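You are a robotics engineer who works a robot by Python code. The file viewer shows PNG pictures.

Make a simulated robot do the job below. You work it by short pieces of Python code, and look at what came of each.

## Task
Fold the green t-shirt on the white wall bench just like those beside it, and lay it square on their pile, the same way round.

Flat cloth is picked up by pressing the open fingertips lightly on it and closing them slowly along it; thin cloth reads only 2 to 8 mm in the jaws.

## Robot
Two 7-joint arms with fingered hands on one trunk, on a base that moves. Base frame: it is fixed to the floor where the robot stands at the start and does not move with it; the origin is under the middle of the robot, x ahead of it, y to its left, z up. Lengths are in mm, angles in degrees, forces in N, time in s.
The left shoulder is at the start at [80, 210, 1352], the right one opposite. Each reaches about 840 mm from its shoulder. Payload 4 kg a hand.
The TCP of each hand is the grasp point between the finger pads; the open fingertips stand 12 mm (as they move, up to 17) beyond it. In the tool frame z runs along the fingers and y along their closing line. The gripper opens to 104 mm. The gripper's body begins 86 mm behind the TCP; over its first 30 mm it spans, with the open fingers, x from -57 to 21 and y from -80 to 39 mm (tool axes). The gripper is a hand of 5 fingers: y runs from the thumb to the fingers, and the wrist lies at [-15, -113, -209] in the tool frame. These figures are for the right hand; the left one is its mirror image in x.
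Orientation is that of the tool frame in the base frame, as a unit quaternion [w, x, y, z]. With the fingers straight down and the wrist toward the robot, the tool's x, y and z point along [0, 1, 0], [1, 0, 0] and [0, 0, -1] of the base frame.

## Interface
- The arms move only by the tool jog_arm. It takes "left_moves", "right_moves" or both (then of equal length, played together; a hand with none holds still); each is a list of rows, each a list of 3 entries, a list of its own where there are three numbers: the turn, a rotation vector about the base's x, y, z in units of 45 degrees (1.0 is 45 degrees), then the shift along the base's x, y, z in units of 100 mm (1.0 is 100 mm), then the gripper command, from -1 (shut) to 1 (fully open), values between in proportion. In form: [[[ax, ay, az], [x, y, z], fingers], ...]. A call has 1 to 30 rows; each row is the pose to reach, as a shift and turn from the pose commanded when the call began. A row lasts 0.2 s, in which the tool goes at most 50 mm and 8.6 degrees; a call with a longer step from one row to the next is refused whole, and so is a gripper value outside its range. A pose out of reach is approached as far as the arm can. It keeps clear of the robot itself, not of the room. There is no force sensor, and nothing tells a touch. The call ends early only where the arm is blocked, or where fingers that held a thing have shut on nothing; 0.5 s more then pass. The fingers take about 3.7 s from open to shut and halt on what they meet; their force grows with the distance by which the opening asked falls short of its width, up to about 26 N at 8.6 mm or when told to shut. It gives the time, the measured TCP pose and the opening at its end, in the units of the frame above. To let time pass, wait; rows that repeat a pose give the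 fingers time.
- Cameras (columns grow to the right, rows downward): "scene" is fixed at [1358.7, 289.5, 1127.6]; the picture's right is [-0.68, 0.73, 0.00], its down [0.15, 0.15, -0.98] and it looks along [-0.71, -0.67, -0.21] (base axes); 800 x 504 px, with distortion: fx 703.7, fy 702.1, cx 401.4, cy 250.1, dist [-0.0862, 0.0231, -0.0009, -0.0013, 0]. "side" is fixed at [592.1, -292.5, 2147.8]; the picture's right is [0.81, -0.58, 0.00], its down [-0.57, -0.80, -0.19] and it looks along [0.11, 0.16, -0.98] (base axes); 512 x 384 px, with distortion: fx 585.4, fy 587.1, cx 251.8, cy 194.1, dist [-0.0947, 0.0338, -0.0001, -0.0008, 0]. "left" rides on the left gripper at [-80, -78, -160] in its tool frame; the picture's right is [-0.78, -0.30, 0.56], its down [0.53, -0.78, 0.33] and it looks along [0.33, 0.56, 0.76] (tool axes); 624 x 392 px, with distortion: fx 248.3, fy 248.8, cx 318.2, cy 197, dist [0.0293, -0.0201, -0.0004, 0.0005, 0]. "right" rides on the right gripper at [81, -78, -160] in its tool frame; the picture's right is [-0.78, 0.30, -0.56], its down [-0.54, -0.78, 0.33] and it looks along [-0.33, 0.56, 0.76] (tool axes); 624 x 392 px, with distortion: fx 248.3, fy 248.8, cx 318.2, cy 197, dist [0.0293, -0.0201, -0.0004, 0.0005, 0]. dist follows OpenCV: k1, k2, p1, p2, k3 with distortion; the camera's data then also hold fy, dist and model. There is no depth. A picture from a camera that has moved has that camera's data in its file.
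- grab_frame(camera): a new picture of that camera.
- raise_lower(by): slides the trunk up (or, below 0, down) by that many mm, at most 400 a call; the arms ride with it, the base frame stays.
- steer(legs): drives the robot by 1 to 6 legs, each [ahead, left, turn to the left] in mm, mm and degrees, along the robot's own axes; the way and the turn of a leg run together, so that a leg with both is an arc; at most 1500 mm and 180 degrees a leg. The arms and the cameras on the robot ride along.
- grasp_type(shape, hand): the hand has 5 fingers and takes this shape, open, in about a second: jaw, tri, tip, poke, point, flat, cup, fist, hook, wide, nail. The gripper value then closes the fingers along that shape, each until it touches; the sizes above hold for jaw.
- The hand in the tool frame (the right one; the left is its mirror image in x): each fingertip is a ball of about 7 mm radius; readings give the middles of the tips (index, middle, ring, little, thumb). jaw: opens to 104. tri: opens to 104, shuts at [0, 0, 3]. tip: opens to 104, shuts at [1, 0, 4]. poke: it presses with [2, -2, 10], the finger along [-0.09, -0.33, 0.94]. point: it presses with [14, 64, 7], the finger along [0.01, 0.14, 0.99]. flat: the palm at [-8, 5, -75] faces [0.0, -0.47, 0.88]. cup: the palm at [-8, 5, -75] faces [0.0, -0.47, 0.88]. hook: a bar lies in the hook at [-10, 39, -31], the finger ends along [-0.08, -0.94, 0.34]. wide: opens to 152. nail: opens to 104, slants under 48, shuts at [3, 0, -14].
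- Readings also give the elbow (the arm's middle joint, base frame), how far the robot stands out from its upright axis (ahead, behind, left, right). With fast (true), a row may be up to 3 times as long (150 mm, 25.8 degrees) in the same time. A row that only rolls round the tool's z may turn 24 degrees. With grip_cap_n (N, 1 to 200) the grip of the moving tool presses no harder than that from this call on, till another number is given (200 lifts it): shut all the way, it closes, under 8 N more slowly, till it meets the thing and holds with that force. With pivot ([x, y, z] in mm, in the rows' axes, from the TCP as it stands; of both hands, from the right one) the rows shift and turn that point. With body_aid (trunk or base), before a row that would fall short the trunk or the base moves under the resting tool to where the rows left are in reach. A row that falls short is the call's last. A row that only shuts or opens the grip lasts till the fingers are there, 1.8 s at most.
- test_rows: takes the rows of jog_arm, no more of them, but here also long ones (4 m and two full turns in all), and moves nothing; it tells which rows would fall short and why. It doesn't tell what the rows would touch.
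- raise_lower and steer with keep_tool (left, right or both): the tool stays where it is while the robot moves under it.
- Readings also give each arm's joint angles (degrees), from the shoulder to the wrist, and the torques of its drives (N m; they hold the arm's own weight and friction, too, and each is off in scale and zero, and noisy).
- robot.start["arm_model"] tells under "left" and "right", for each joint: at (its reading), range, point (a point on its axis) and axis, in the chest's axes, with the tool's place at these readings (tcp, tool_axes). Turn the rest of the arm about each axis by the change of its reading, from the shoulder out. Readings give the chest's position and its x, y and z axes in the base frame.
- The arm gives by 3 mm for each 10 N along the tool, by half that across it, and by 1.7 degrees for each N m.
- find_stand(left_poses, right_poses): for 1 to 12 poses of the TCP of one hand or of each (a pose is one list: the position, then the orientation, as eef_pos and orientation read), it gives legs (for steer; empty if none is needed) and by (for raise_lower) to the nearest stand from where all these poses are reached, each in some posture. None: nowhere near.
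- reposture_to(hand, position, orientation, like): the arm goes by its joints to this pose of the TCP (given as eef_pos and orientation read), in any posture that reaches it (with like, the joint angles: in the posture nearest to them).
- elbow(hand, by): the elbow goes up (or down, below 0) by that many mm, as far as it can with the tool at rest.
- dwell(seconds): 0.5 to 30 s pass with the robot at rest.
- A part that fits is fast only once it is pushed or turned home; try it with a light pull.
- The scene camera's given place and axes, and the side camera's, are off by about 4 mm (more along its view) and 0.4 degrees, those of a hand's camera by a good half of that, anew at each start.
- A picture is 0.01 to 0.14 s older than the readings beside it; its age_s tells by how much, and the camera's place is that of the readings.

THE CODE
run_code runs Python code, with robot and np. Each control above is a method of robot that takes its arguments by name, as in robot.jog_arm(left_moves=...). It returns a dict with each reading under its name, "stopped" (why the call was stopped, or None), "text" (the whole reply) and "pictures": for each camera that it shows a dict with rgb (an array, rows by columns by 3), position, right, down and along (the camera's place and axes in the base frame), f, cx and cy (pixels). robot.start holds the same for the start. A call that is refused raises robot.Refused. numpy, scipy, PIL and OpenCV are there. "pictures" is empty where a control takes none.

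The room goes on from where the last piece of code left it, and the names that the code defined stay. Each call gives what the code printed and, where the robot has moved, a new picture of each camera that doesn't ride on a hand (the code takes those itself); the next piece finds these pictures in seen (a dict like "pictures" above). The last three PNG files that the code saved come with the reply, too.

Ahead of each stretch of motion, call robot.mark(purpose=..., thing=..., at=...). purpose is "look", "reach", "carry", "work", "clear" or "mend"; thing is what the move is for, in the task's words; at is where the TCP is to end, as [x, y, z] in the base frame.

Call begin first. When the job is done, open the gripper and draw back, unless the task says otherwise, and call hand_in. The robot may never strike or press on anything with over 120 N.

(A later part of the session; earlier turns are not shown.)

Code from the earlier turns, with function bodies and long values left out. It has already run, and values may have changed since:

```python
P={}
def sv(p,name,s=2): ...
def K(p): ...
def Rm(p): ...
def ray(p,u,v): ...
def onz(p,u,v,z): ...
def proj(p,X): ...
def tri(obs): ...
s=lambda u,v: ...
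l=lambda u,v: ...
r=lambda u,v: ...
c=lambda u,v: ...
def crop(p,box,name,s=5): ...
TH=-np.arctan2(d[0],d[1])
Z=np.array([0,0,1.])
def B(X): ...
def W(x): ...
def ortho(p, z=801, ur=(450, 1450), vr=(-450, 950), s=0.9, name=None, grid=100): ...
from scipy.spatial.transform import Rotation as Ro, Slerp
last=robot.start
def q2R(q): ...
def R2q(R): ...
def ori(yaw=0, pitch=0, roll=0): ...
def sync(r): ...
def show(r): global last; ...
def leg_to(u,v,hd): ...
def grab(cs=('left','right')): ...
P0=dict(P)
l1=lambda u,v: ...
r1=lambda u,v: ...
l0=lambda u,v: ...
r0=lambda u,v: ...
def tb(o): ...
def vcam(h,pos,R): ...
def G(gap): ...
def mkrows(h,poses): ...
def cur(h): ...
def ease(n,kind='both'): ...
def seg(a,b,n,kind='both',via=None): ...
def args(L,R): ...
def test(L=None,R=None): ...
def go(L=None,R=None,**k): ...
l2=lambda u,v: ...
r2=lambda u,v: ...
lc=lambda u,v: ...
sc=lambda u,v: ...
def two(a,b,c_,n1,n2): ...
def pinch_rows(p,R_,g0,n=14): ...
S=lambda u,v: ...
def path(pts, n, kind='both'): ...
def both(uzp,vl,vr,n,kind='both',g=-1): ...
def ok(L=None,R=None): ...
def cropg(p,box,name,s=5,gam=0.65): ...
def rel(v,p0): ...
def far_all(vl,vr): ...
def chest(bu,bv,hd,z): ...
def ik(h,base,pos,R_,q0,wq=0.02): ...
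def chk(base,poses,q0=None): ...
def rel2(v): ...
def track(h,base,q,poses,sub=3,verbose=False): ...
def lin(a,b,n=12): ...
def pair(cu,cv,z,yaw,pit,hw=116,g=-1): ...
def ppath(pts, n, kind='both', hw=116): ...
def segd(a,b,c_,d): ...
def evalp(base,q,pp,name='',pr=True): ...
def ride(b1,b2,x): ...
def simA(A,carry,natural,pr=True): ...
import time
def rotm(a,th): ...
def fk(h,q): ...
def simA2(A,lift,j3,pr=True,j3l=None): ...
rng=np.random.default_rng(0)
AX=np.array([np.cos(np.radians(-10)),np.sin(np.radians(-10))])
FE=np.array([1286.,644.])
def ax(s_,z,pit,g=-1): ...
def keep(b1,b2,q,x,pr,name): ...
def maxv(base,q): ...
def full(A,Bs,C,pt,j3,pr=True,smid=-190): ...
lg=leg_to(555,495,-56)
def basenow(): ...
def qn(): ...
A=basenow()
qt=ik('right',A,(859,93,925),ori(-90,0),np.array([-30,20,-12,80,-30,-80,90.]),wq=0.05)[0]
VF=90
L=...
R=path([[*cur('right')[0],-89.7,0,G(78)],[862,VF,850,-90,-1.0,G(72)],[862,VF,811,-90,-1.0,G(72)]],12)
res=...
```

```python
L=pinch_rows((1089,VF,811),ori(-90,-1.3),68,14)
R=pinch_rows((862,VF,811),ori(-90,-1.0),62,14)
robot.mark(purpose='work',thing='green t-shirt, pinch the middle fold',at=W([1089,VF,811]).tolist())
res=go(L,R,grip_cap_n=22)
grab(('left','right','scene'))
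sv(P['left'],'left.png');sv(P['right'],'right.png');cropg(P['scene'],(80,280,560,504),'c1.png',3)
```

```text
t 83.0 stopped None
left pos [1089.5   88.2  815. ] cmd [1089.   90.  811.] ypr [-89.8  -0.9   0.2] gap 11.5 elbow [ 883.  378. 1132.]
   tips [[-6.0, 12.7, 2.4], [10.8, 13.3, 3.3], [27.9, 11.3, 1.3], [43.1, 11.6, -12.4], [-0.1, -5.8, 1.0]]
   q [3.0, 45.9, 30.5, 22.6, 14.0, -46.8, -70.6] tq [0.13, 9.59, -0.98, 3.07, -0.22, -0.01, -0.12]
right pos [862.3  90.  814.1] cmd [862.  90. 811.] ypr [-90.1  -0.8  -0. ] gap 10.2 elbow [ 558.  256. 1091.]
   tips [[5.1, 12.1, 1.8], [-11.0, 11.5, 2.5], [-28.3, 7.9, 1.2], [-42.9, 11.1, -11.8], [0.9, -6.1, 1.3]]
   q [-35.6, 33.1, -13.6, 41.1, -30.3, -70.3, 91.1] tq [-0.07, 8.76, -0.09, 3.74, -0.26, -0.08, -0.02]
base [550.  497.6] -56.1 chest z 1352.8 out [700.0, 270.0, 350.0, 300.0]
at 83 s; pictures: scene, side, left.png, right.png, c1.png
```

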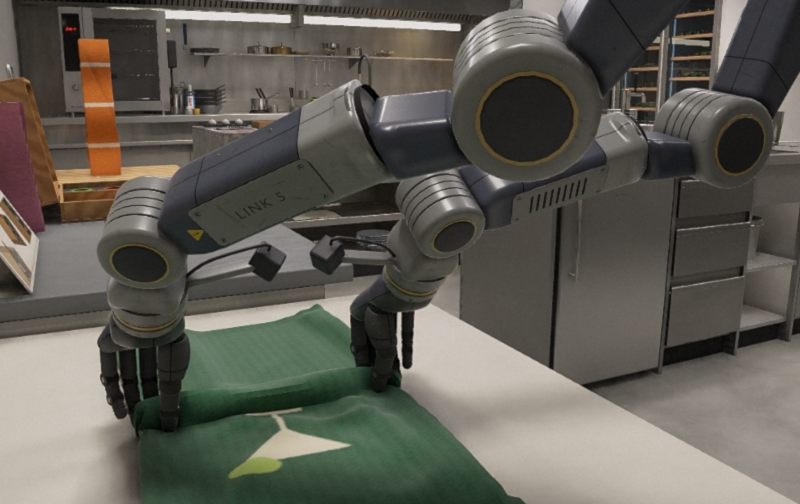

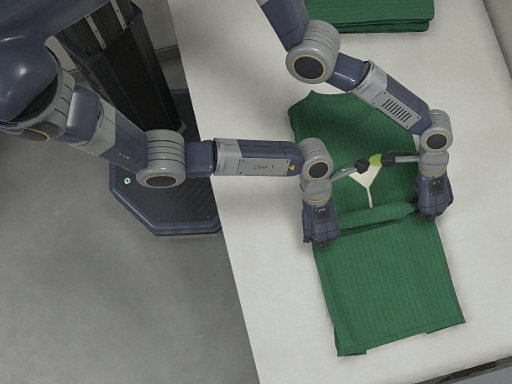

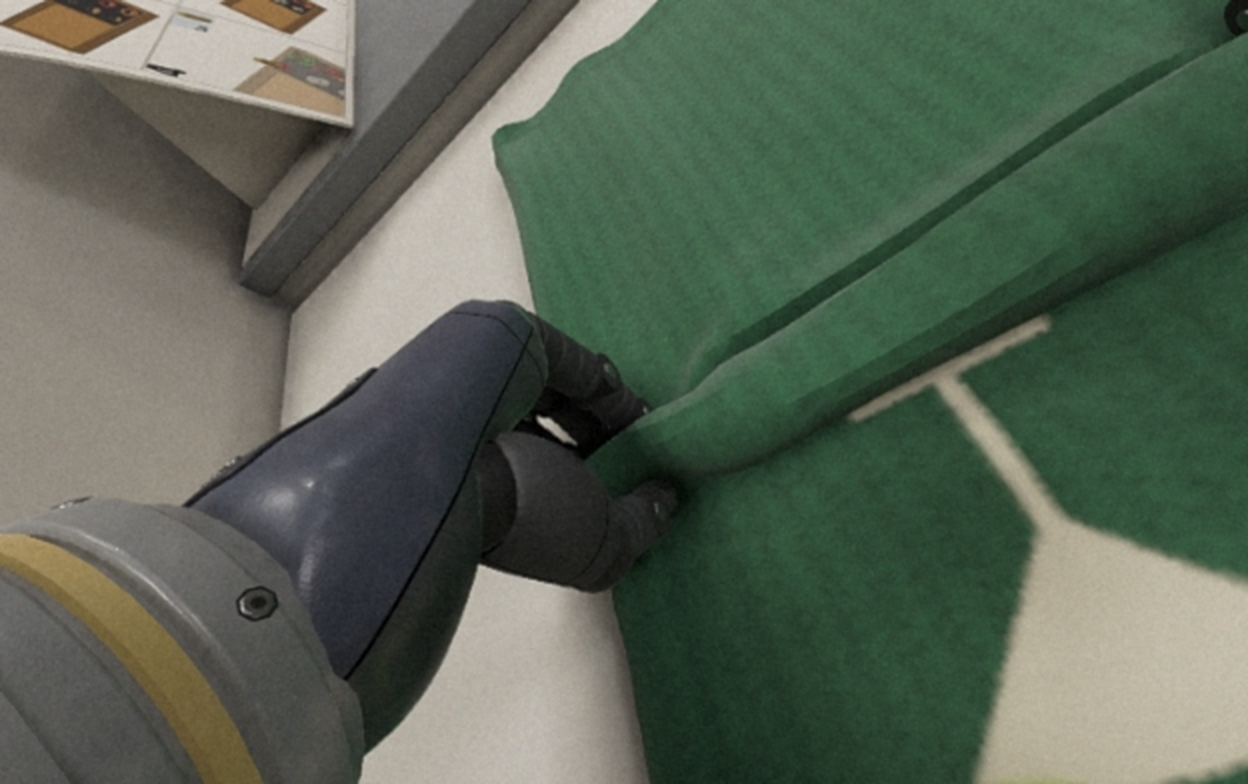

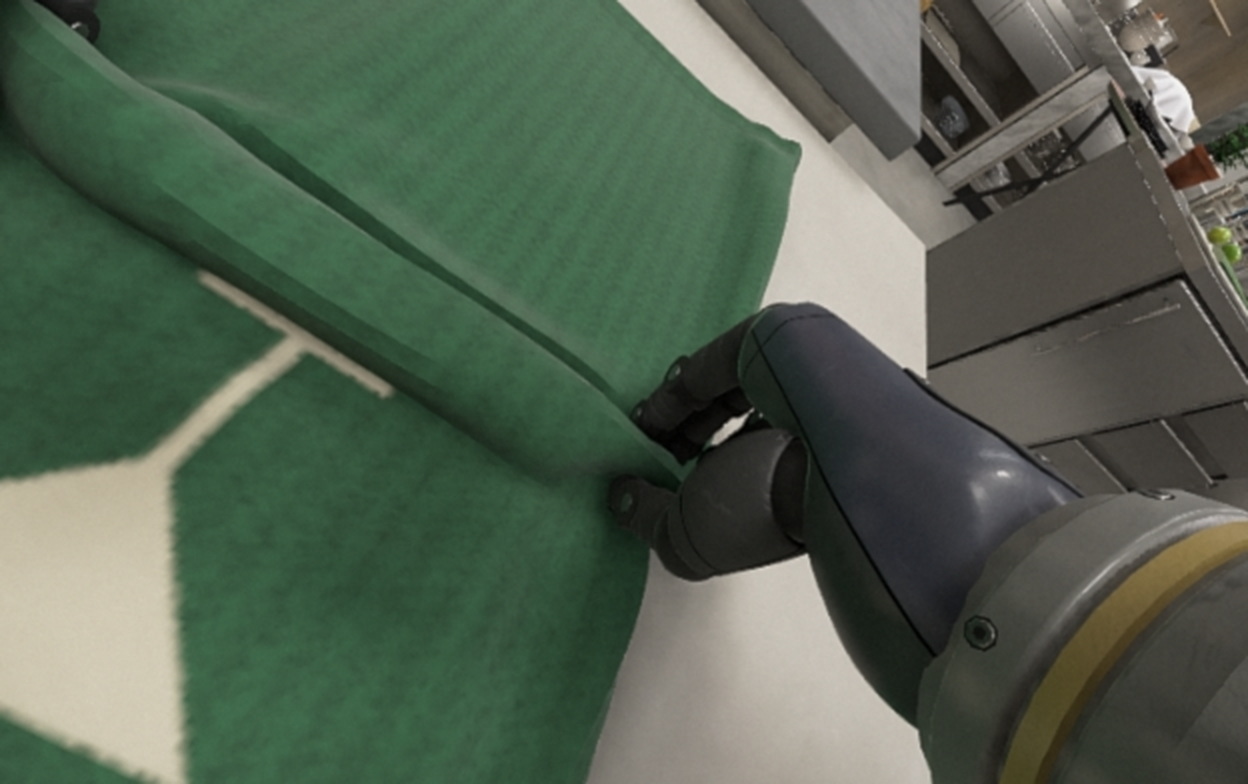

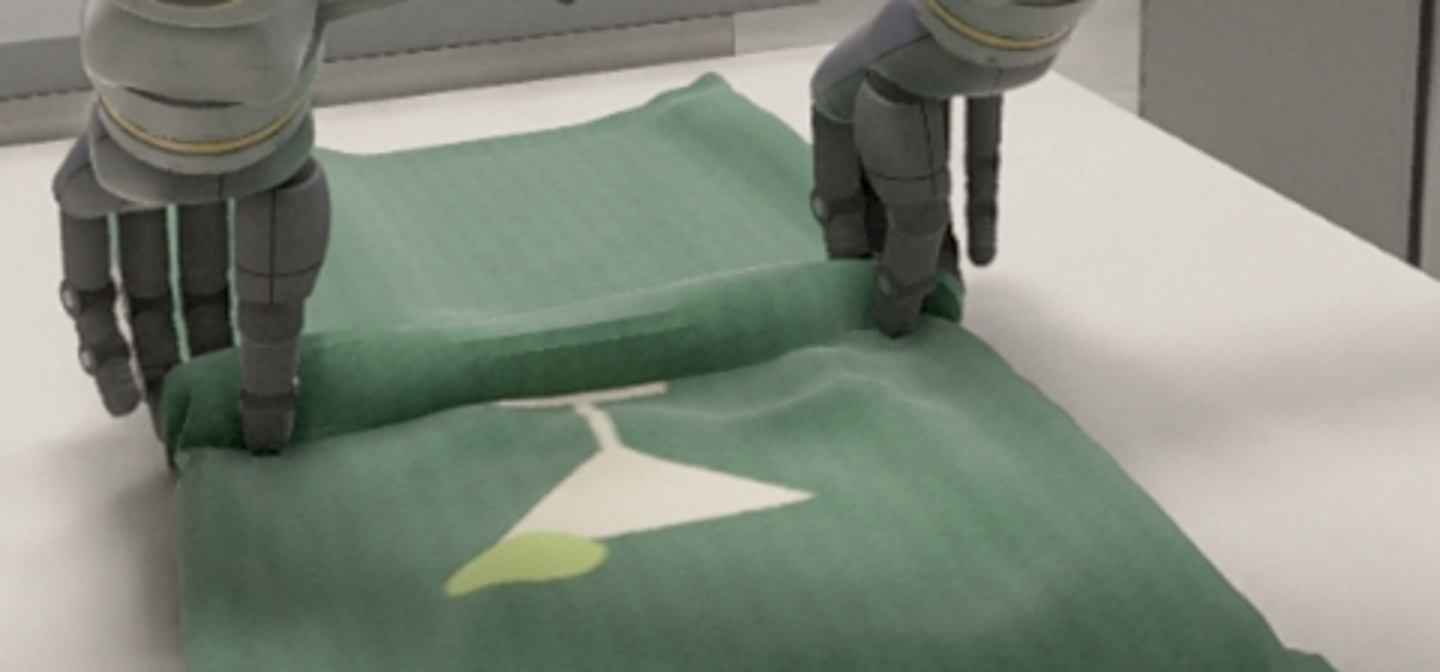

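```python
A=basenow();qA=qn()
def full2(Bs,C,pt,smid,pm,pr=True):
    T=ax(-372,1200,pt);cA=ride(Bs,A,T)
    lift=[(975.5,90,811,-90,-1,-1),(975.5,92,950,-90,pt*0.3,-1),(972,96,1110,-90,pt*0.8,-1),tuple(cA)]
    q,w=evalp(A,qA,ppath(lift,9,hw=114),'lift',pr)
    w=min(w,(885-maxv(Bs,q))/2)
    mid=ax(smid,1200-(smid+372)*0.9,pm)
    q,w2=evalp(Bs,q,ppath([T,mid],4,hw=114),'lay1',pr);w2=min(w2,(885-maxv(Bs,q))/2)
    q,w3=keep(Bs,C,q,mid,pr,'keep');w3=min(w3,(885-maxv(C,q))/2)
    q,w4=evalp(C,q,ppath([mid,ax(-30,877,-25),ax(-12,885,-15)],5,hw=114),'lay2',pr)
    sh=np.hypot(cA[0]-972,cA[1]-96)
    if pr:print('carry at A',np.round(cA,1).tolist())
    return min(w,w2,w3,w4)-sh/60
best=[];t0=time.time()
while time.time()-t0<40:
    Bs=(int(rng.uniform(400,520)),int(rng.uniform(420,590)),int(rng.uniform(5,28)),1352)
    C=(int(rng.uniform(625,650)),int(rng.uniform(520,600)),int(rng.uniform(-8,6)),1352)
    pt=int(rng.uniform(18,38));sm=int(rng.uniform(-230,-150));pm=int(rng.uniform(0,20))
    best.append((round(float(full2(Bs,C,pt,sm,pm,False)),1),Bs,C,pt,sm,pm))
best.sort(key=lambda x:-x[0]);print(len(best))
for b in best[:8]:print(b)
full2(*best[0][1:])
```

```text
880
(3.1, (400, 464, 15, 1352), (643, 533, 0, 1352), 20, -220, 9)
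(2.9, (405, 478, 5, 1352), (648, 590, 0, 1352), 21, -187, 19)
(2.7, (422, 435, 16, 1352), (646, 533, -4, 1352), 22, -189, 3)
(2.5, (410, 465, 14, 1352), (647, 589, 3, 1352), 19, -161, 16)
(2.4, (412, 478, 9, 1352), (634, 546, -4, 1352), 19, -224, 6)
(2.4, (413, 477, 12, 1352), (628, 579, 0, 1352), 19, -213, 8)
(2.3, (426, 477, 12, 1352), (638, 571, -1, 1352), 22, -221, 4)
(2.2, (407, 471, 5, 1352), (644, 578, 5, 1352), 19, -202, 9)
lift left err 0.2 marg 21 J6 end [-10, 49, 32, 92, 14, -93, -40] maxv 386 elbz 1114 chest 157 arms 137
lift right err 0.1 marg 3 J6 end [-30, 46, -21, 94, -42, -110, 48] maxv 262 elbz 1087 chest 138 arms 137
lay1 left err 0.1 marg 27 J6 end [-8, 62, 27, 38, 4, -59, -39] maxv 860 elbz 1145 chest 156 arms 199
lay1 right err 0.1 marg 10 J6 end [-18, 46, -11, 64, -27, -80, 50] maxv 606 elbz 1120 chest 144 arms 199
keep left err 0.0 marg 25 J6 end [-16, 10, 41, 120, 19, -89, -31] maxv 836 elbz 1054 chest 196 arms 228
keep right err 0.1 marg 12 J6 end [-35, 21, -24, 106, -35, -103, 54] maxv 578 elbz 1064 chest 87 arms 228
lay2 left err 0.2 marg 21 J4 end [-4, 53, 32, 29, -16, -58, -25] maxv 823 elbz 1059 chest 159 arms 223
lay2 right err 0.2 marg 17 J6 end [-20, 50, -10, 31, -6, -63, 40] maxv 568 elbz 1067 chest 147 arms 223
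carry at A [949.6, 85.0, 1200.8, -81.1, 20.0, -1.0]
at 83 s; pictures: none, as the robot has not moved
```

```python
Bs=(420,465,14,1352);C=(642,555,-1,1352);PT=25
full2(Bs,C,PT,-200,10)
T=ax(-372,1200,PT);cA=ride(Bs,A,T)
lift=[(975.5,90,811,-90,-1.1,-1,113.5),(975.5,92,950,-90,PT*0.35,-1,114.5),(973,94,1110,-89,PT*0.85,-1,115),tuple(cA)+(115,)]
pp=ppath(lift,24)
if ok(pp['left'],pp['right']):
    robot.mark(purpose='work',thing='green t-shirt, fold in half',at=W(pp['left'][-1][0]).tolist())
    res=go(pp['left'],pp['right'])
grab(('left','right','scene'))
sv(P['left'],'left.png');sv(P['right'],'right.png');cropg(P['scene'],(60,0,560,504),'c1.png',2)
```

```text
lift left err 0.2 marg 22 J6 end [-10, 44, 35, 100, 20, -93, -42] maxv 387 elbz 1112 chest 157 arms 134
lift right err 0.1 marg 4 J6 end [-33, 43, -24, 96, -47, -110, 50] maxv 279 elbz 1087 chest 139 arms 134
lay1 left err 0.2 marg 28 J6 end [-8, 60, 28, 39, 5, -57, -41] maxv 862 elbz 1126 chest 154 arms 194
lay1 right err 0.2 marg 10 J6 end [-18, 45, -13, 63, -28, -77, 52] maxv 608 elbz 1110 chest 146 arms 194
keep left err 0.0 marg 29 J4 end [-21, 7, 41, 117, 17, -81, -26] maxv 833 elbz 1052 chest 198 arms 237
keep right err 0.1 marg 19 J6 end [-30, 17, -23, 106, -34, -95, 52] maxv 575 elbz 1059 chest 105 arms 237
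lay2 left err 0.1 marg 22 J4 end [-6, 52, 33, 31, -18, -59, -23] maxv 820 elbz 1059 chest 156 arms 228
lay2 right err 0.2 marg 21 J6 end [-19, 49, -11, 33, -5, -64, 38] maxv 566 elbz 1064 chest 150 arms 228
carry at A [949.0, 110.5, 1200.8, -80.1, 25.0, -1.0]
t 93.1 stopped None
left pos [1061.2  129.7 1201.4] cmd [1062.3  130.3 1200.8] ypr [-80.2  24.7  -0.1] gap 8.3 elbow [ 838.  361. 1127.]
   tips [[-4.4, 12.5, 3.8], [10.7, 11.9, 3.5], [27.8, 9.8, 1.4], [41.4, 9.2, -11.9], [0.2, -5.1, 0.6]]
   q [-10.2, 44.3, 35.8, 100.7, 19.8, -94.0, -41.8] tq [-0.09, 10.76, -2.31, 4.55, 0.93, 1.09, -0.02]
right pos [ 835.3   90.3 1200.2] cmd [ 835.7   90.8 1200.8] ypr [-80.4  24.9   0. ] gap 6.4 elbow [ 593.  252. 1114.]
   tips [[6.3, 12.4, 3.9], [-11.8, 11.9, 3.6], [-27.6, 6.9, 1.0], [-42.7, 8.1, -11.7], [2.3, -4.6, 1.6]]
   q [-38.6, 41.1, -16.5, 97.2, -52.2, -107.7, 46.8] tq [-0.23, 10.46, -0.2, 4.05, -0.96, 0.96, 0.05]
base [550.  497.6] -56.1 chest z 1352.7 out [630.0, 270.0, 370.0, 300.0]
at 93 s; pictures: scene, side, left.png, right.png, c1.png
```

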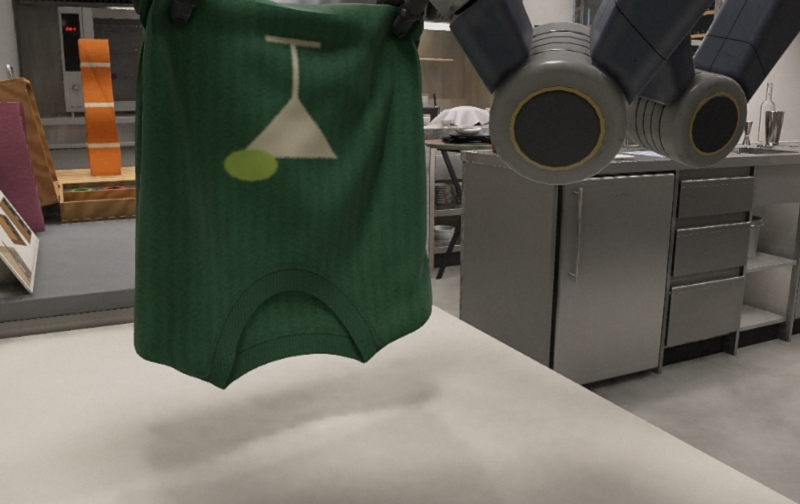

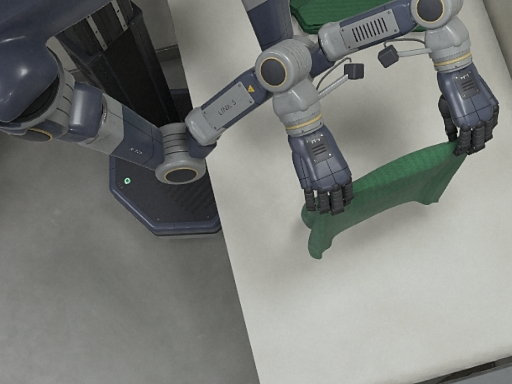

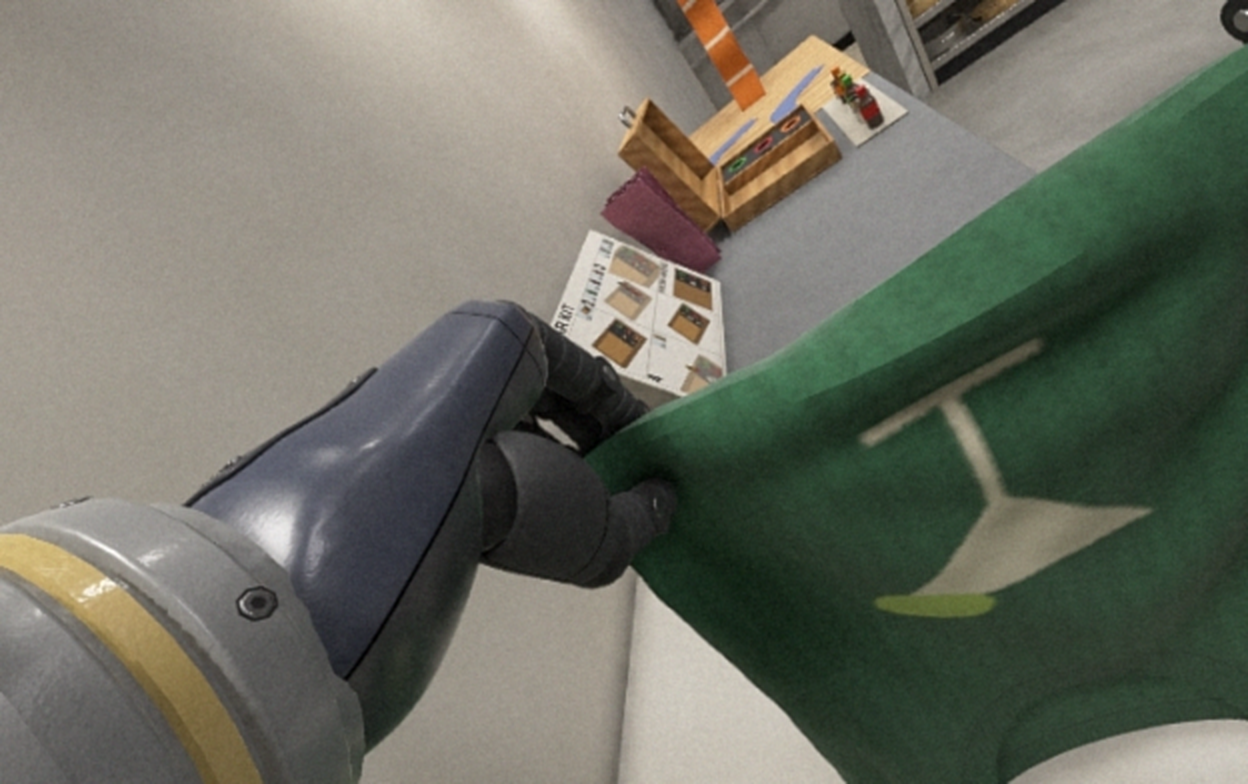

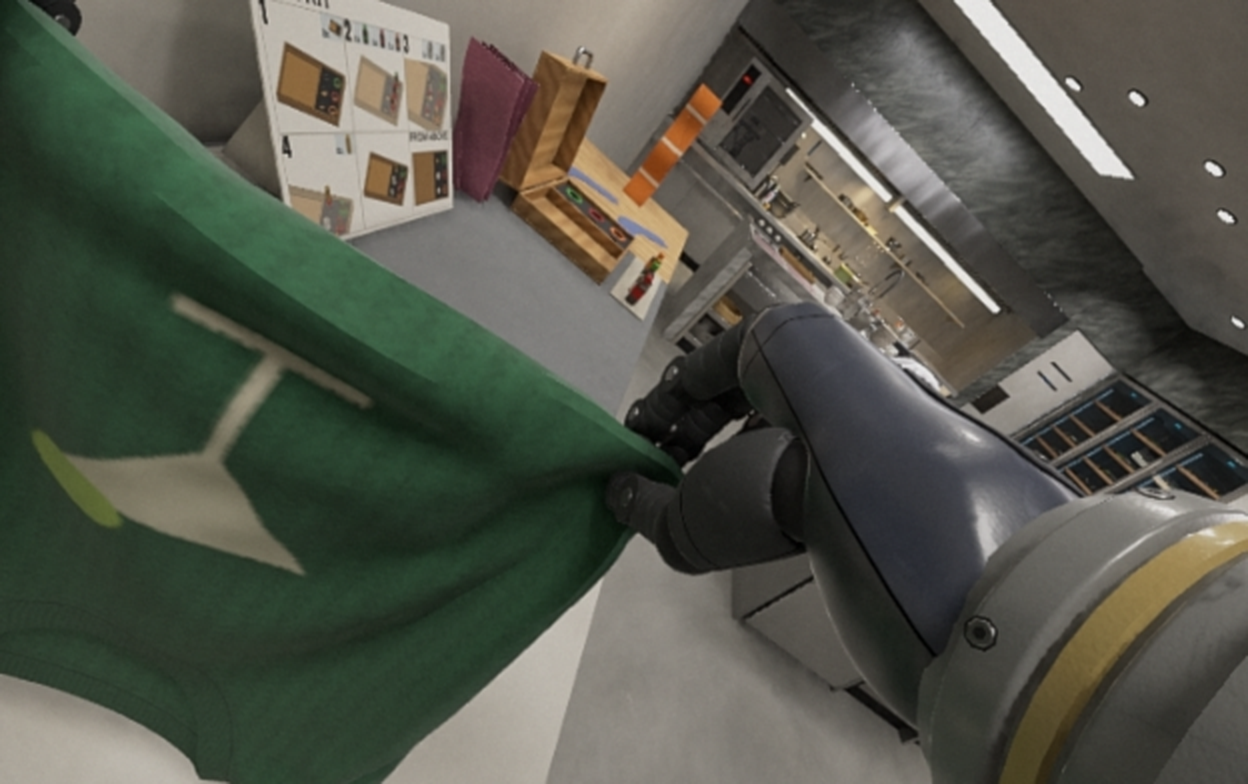

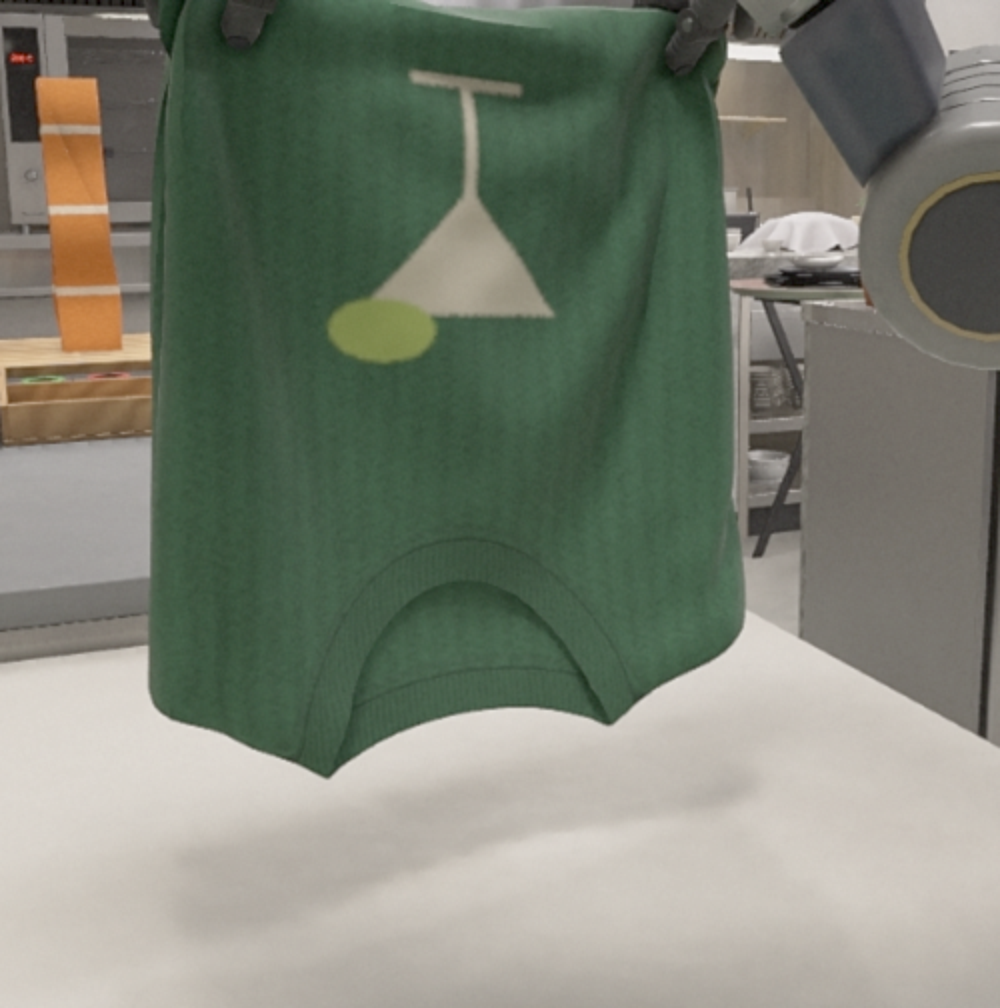

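```python
grab(('side',))
cropg(P['side'],(280,110,500,280),'c1.png',6,0.55)
print('collar tip L',tb([c(224,388),r(200,776)]))
# side-camera rays of the hem corners at several heights
for uv in [(316,258),(431,204),(304,218),(400,203),(370,217)]:
    print(uv,[B(onz(P['side'],*uv,z)).round().tolist() for z in (870,900,950,1000)])
# collar tips on the vertical plane through the hands
pl_,pr_=np.array(last['left_eef_pos']),np.array(last['right_eef_pos']);nn=np.cross(pl_-pr_,Z);nn/=np.linalg.norm(nn)
for uv in [(224,388),(366,361),(137,352),(431,313)]:
    o,d=ray(P['scene'],*uv)
    print(uv,[B(o+d*((pl_+nn*k-o)@nn)/(d@nn)).round().tolist() for k in(-20,0,20)])
```

```text
collar tip L (array([963.7, 107.1, 837.4]), [75.6, 75.6])
(316, 258) [[821.0, 19.0, 870.0], [817.0, 17.0, 900.0], [811.0, 14.0, 950.0], [804.0, 11.0, 1000.0]]
(431, 204) [[1103.0, 72.0, 870.0], [1093.0, 69.0, 900.0], [1075.0, 64.0, 950.0], [1058.0, 59.0, 1000.0]]
(304, 218) [[818.0, 110.0, 870.0], [814.0, 107.0, 900.0], [808.0, 100.0, 950.0], [802.0, 94.0, 1000.0]]
(400, 203) [[1036.0, 91.0, 870.0], [1027.0, 87.0, 900.0], [1012.0, 82.0, 950.0], [997.0, 76.0, 1000.0]]
(370, 217) [[961.0, 77.0, 870.0], [954.0, 74.0, 900.0], [942.0, 69.0, 950.0], [930.0, 63.0, 1000.0]]
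(224, 388) [[1048.0, 148.0, 864.0], [1044.0, 127.0, 855.0], [1040.0, 106.0, 847.0]]
(366, 361) [[894.0, 121.0, 857.0], [885.0, 99.0, 847.0], [876.0, 77.0, 838.0]]
(137, 352) [[1122.0, 161.0, 916.0], [1121.0, 140.0, 909.0], [1120.0, 120.0, 901.0]]
(431, 313) [[809.0, 106.0, 894.0], [797.0, 84.0, 886.0], [786.0, 61.0, 878.0]]
at 94 s; pictures: c1.png
```

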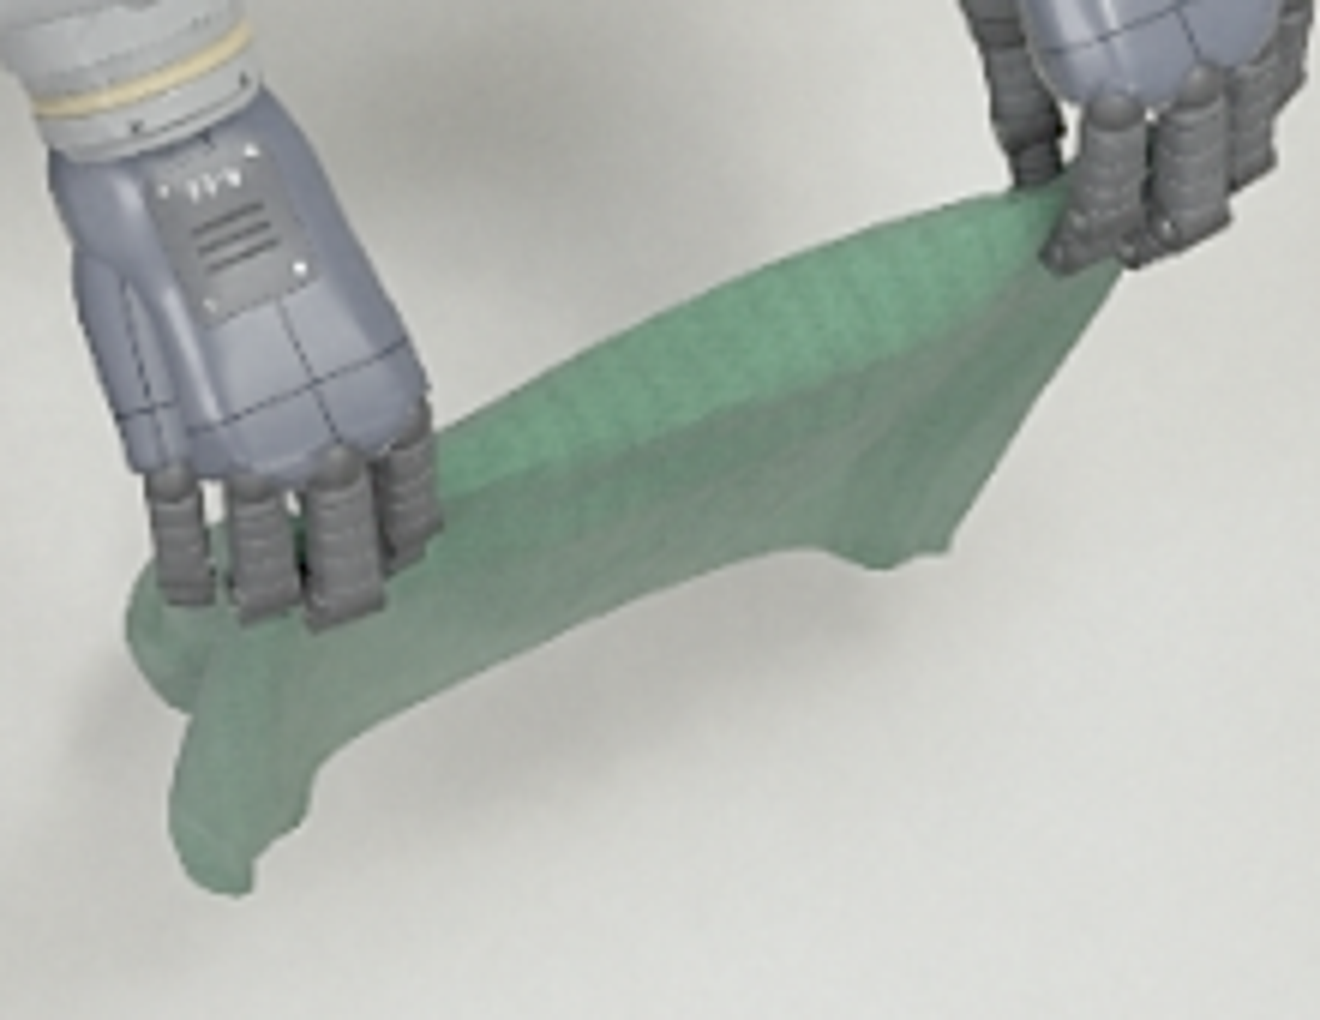

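```python
A=basenow();qA=qn()
pl_,pr_=cur('left')[0],cur('right')[0];cen=(pl_+pr_)/2;ywA=np.degrees(np.arctan2(*(pl_-pr_)[[1,0]]))-90;print(cen,ywA)
def standfor(T):
    hd=A[2]+T[3]-ywA;rel=Ro.from_euler('z',-A[2],degrees=True).apply([cen[0]-A[0],cen[1]-A[1],0])
    o=np.array([T[0],T[1],0])-Ro.from_euler('z',hd,degrees=True).apply(rel);return (o[0],o[1],hd,A[3])
T=ax(-425,1200.8,25);Bs=standfor(T);print(np.round(Bs))
lay1=[T,ax(-392,1160,19),ax(-335,1144,14),ax(-272,1126,11),ax(-215,1082,8)]
lay2=[ax(-215,1082,8),ax(-125,990,-5),ax(-62,917,-17),ax(-28,878,-25),ax(-12,885,-15)]
q,_=evalp(Bs,qA,ppath(lay1,10,hw=115),'lay1')
for C in [(642,555,-1,1352),(630,545,2,1352),(625,570,0,1352)]:
    q2,_=keep(Bs,C,q,lay1[-1],True,'keep');evalp(C,q2,ppath(lay2,8,hw=115),'lay2')
lg=leg_to(*Bs[:3]);print(lg)
# sweep of the hands and base
pos=np.array(A[:2]);h_=np.radians(A[2])
for i in range(100):
    h_+=np.radians(lg[2])/200;pos=pos+np.array([[np.cos(h_),-np.sin(h_)],[np.sin(h_),np.cos(h_)]])@np.array(lg[:2])/100;h_+=np.radians(lg[2])/200
    if i%12==3:
        b=(pos[0],pos[1],np.degrees(h_),1352);print(np.round(b[:3]),np.round(ride(A,b,[*pl_,0])[:2]),np.round(ride(A,b,[*pr_,0])[:2]))
```

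```text
[ 948.96506548  110.54701791 1200.8       ] -80.12380134710848
[ 368.  474.   14. 1353.]
lay1 left err 0.1 marg 17 J4 end [-5, 73, 26, 20, 0, -52, -36] maxv 877 elbz 1125 chest 155 arms 193
lay1 right err 0.0 marg 9 J6 end [-20, 53, -2, 56, -30, -76, 44] maxv 621 elbz 1109 chest 140 arms 193
keep left err 0.0 marg 21 J6 end [-19, 14, 41, 122, 14, -94, -27] maxv 834 elbz 1057 chest 191 arms 234
keep right err 0.1 marg 11 J6 end [-41, 21, -12, 110, -35, -103, 46] maxv 576 elbz 1065 chest 96 arms 234
lay2 left err 0.1 marg 14 J4 end [-6, 52, 32, 31, -17, -59, -22] maxv 830 elbz 1058 chest 156 arms 230
lay2 right err 0.1 marg 14 J6 end [-22, 49, 0, 33, -13, -63, 35] maxv 574 elbz 1065 chest 117 arms 230
keep left err 0.2 marg 21 J6 end [-19, 18, 39, 117, 12, -93, -29] maxv 834 elbz 1062 chest 184 arms 230
keep right err 0.1 marg 11 J6 end [-39, 22, -11, 108, -36, -103, 46] maxv 576 elbz 1066 chest 110 arms 230
lay2 left err 14.0 marg 7 J4 end [-3, 59, 29, 16, -18, -52, -20] maxv 830 elbz 1064 chest 154 arms 228
lay2 right err 0.1 marg 14 J6 end [-20, 50, 1, 31, -13, -63, 35] maxv 574 elbz 1066 chest 130 arms 228
keep left err 0.2 marg 23 J6 end [-21, 16, 38, 119, 10, -92, -25] maxv 834 elbz 1060 chest 186 arms 238
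keep right err 0.1 marg 13 J6 end [-37, 20, -11, 110, -34, -101, 43] maxv 576 elbz 1064 chest 114 arms 238
lay2 left err 13.3 marg 9 J4 end [-4, 58, 30, 18, -19, -53, -18] maxv 830 elbz 1062 chest 153 arms 234
lay2 right err 0.1 marg 13 J4 end [-19, 51, 1, 29, -12, -61, 33] maxv 574 elbz 1064 chest 134 arms 234
[-172.15820980830281, -93.0220433918173, 70.1238013471085]
[543. 501. -53.] [1073.  159.] [848. 109.]
[521. 509. -45.] [1095.  249.] [880. 166.]
[498. 514. -36.] [1104.  341.] [904. 227.]
[475. 516. -28.] [1100.  433.] [918. 291.]
[451. 514. -20.] [1082.  523.] [923. 357.]
[428. 509. -11.] [1051.  610.] [918. 422.]
[407. 500.  -3.] [1007.  691.] [903. 486.]
[386. 489.   6.] [952. 766.] [880. 547.]
[368. 474.  14.] [887. 831.] [847. 605.]
at 94 s; pictures: none, as the robot has not moved
```

```python
robot.mark(purpose='carry',thing='green t-shirt',at=W(pair(*T[:5],hw=115)['left'][:3]).tolist())
res=robot.steer(legs=[lg]);sync(res);show(res)
grab(('left','right','side'))
sv(P['left'],'left.png');sv(P['right'],'right.png')
```

```text
t 96.8 stopped None
left pos [ 890.6  824.6 1201.5] cmd [ 890.6  824.6 1201.5] ypr [-10.5  24.8  -0.1] gap 8.0 elbow [ 597.  696. 1127.]
   tips [[-4.4, 12.5, 3.8], [10.7, 11.9, 3.5], [27.2, 9.0, 1.7], [41.4, 9.2, -11.9], [1.6, -5.7, 0.2]]
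   q [-10.2, 44.3, 35.8, 100.5, 19.9, -93.8, -41.8] tq [-0.22, 11.76, -2.34, 3.92, 0.85, 1.16, -0.03]
right pos [ 848.6  599.2 1200.6] cmd [ 848.6  599.2 1200.6] ypr [-10.7  25.   -0.1] gap 6.1 elbow [ 614.  428. 1114.]
   tips [[6.3, 12.4, 3.9], [-12.0, 9.7, 3.1], [-28.2, 6.0, 0.2], [-43.2, 7.3, -12.3], [4.9, -4.0, 1.0]]
   q [-38.6, 41.1, -16.5, 97.1, -52.2, -107.6, 46.8] tq [-0.07, 10.66, 0.0, 4.12, -0.97, 0.98, 0.04]
base [371.1 470.4] 13.7 chest z 1352.7 out [630.0, 270.0, 370.0, 300.0]
at 97 s; pictures: scene, side, left.png, right.png
```

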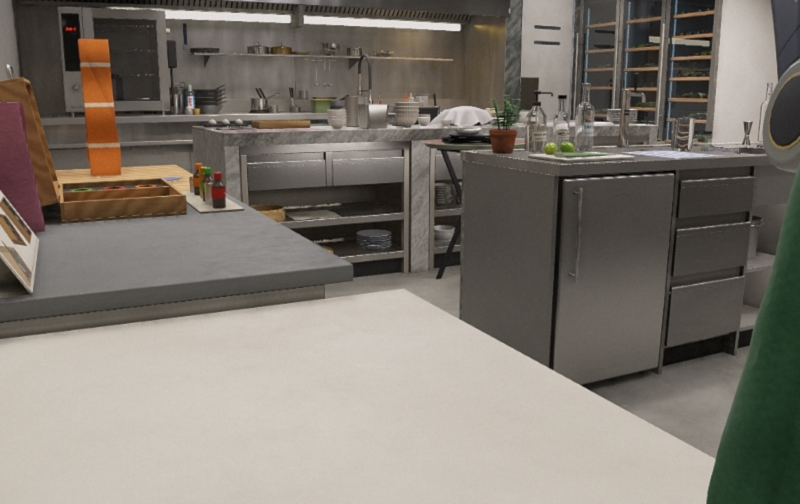

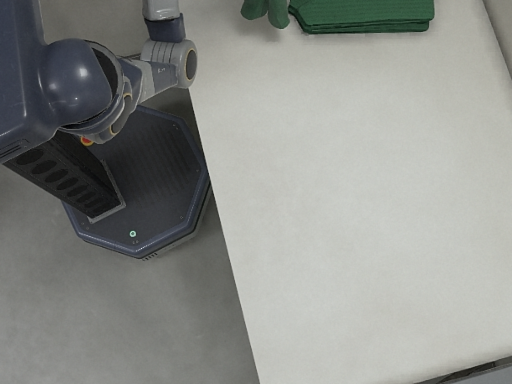

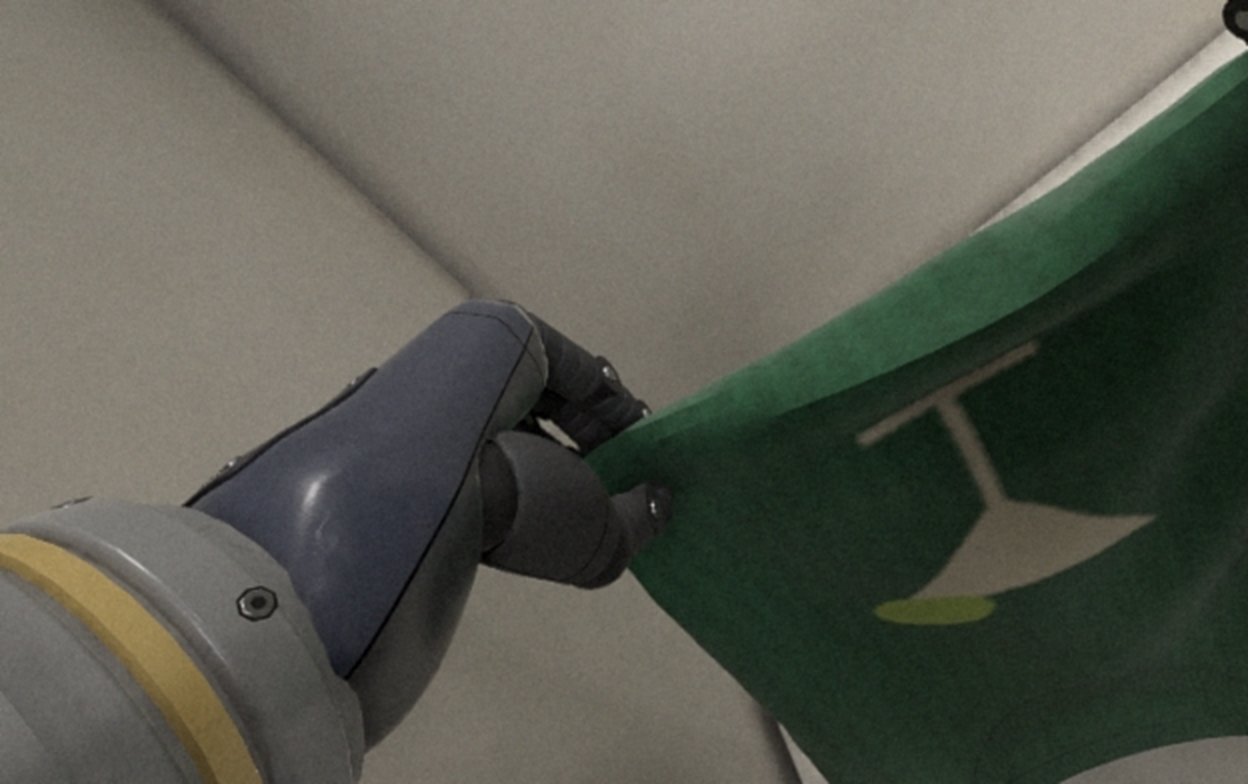

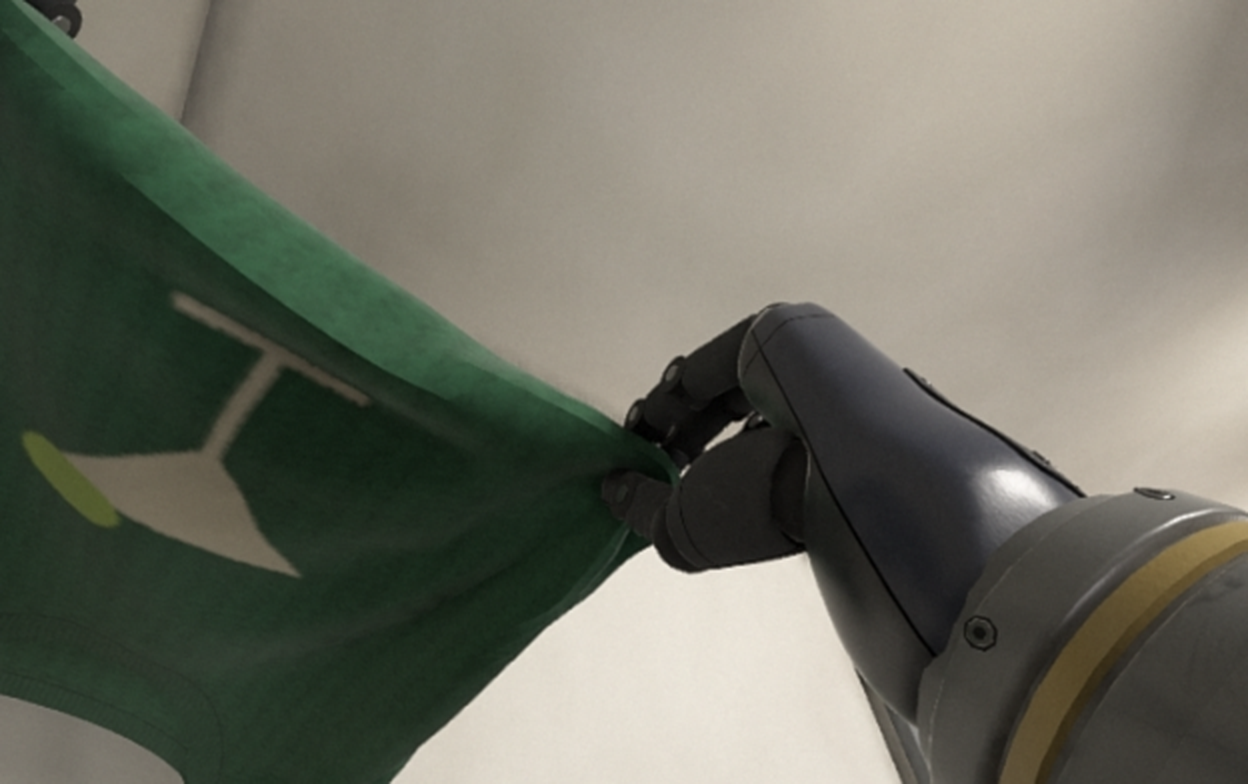

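```python
cropg(P['side'],(220,0,450,60),'c1.png',6,0.55)
cropg(P['right'],(250,170,380,320),'c2.png',7,0.5)
for uv in [(247,19),(281,28),(268,5),(242,8),(289,12)]:
    print(uv,[B(onz(P['side'],*uv,z)).round().tolist() for z in (850,890)])
```

```text
(247, 19) [[813.0, 616.0, 850.0], [808.0, 595.0, 890.0]]
(281, 28) [[887.0, 573.0, 850.0], [880.0, 553.0, 890.0]]
(268, 5) [[872.0, 640.0, 850.0], [865.0, 618.0, 890.0]]
(242, 8) [[808.0, 647.0, 850.0], [804.0, 625.0, 890.0]]
(289, 12) [[917.0, 609.0, 850.0], [909.0, 589.0, 890.0]]
at 97 s; pictures: c1.png, c2.png
```

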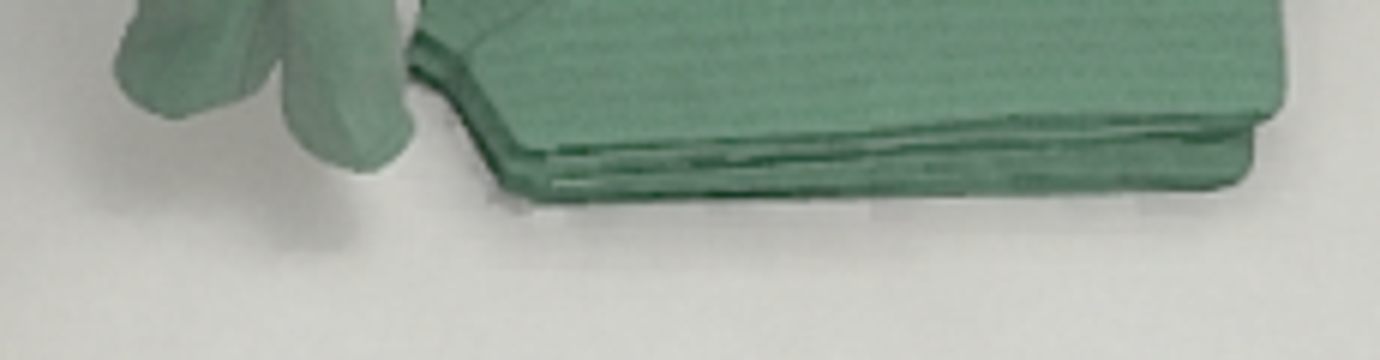

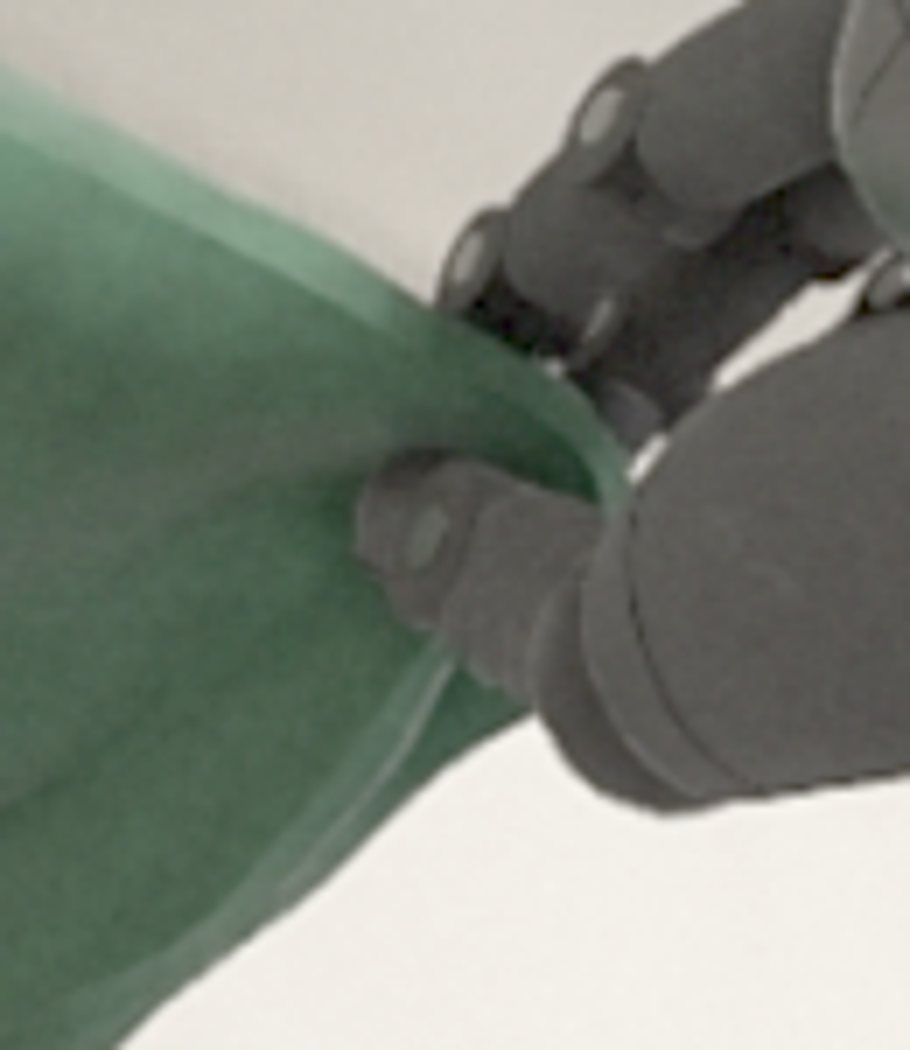

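```python
NX=np.array([-AX[1],AX[0]])
def sl(X): 
    d=np.array(X[:2])-FE;return np.round([d@AX,d@NX,X[2]],1)
def ts(o):
    X,e=tb(o);return sl(X).tolist(),e
print('hands',sl(cur('left')[0]),sl(cur('right')[0]))
print('foot',ts([l(945,397),r(275,355)]),'apex',ts([l(997,505),r(212,458)]),'corner',ts([l(1155,518),r(300,576)]),'lime',ts([l(935,611),r(70,480)]))
print('pile: foot',sl([1241,641,852]),'corner',sl([1133.4,621.5,852]),'lime',sl([1143.9,710.7,852]))
# from the pose before the drive
rc=vcam('right',(835.3,90.3,1200.2),ori(-80.4,24.9))
X,e=tb([(P0['scene'],366,361),(rc,99.75,387.75)]);d=X-cen;dirn=(pl_-pr_)/np.linalg.norm(pl_-pr_);print('right collar tip',X,e,'lateral',d@dirn)
cropg(P['left'],(400,300,624,392),'c1.png',5,0.45);cropg(P['right'],(0,270,230,392),'c2.png',5,0.45)
```

```text
hands [-420.7  109.2 1201.5] [-422.9 -120.1 1200.6]
foot ([-420.1, 4.4, 1168.0], [1.2, 1.2]) apex ([-425.4, 7.9, 1110.2], [2.2, 2.2]) corner ([-423.2, -41.4, 1053.2], [2.4, 2.4]) lime ([-421.8, 52.9, 1050.5], [3.0, 3.0])
pile: foot [-43.8 -10.8 852. ] corner [-146.4  -48.7  852. ] lime [-151.5   41.   852. ]
right collar tip [893.6 128.6 859. ] [3.1, 3.1] lateral -51.44814694589376
at 97 s; pictures: c1.png, c2.png
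```

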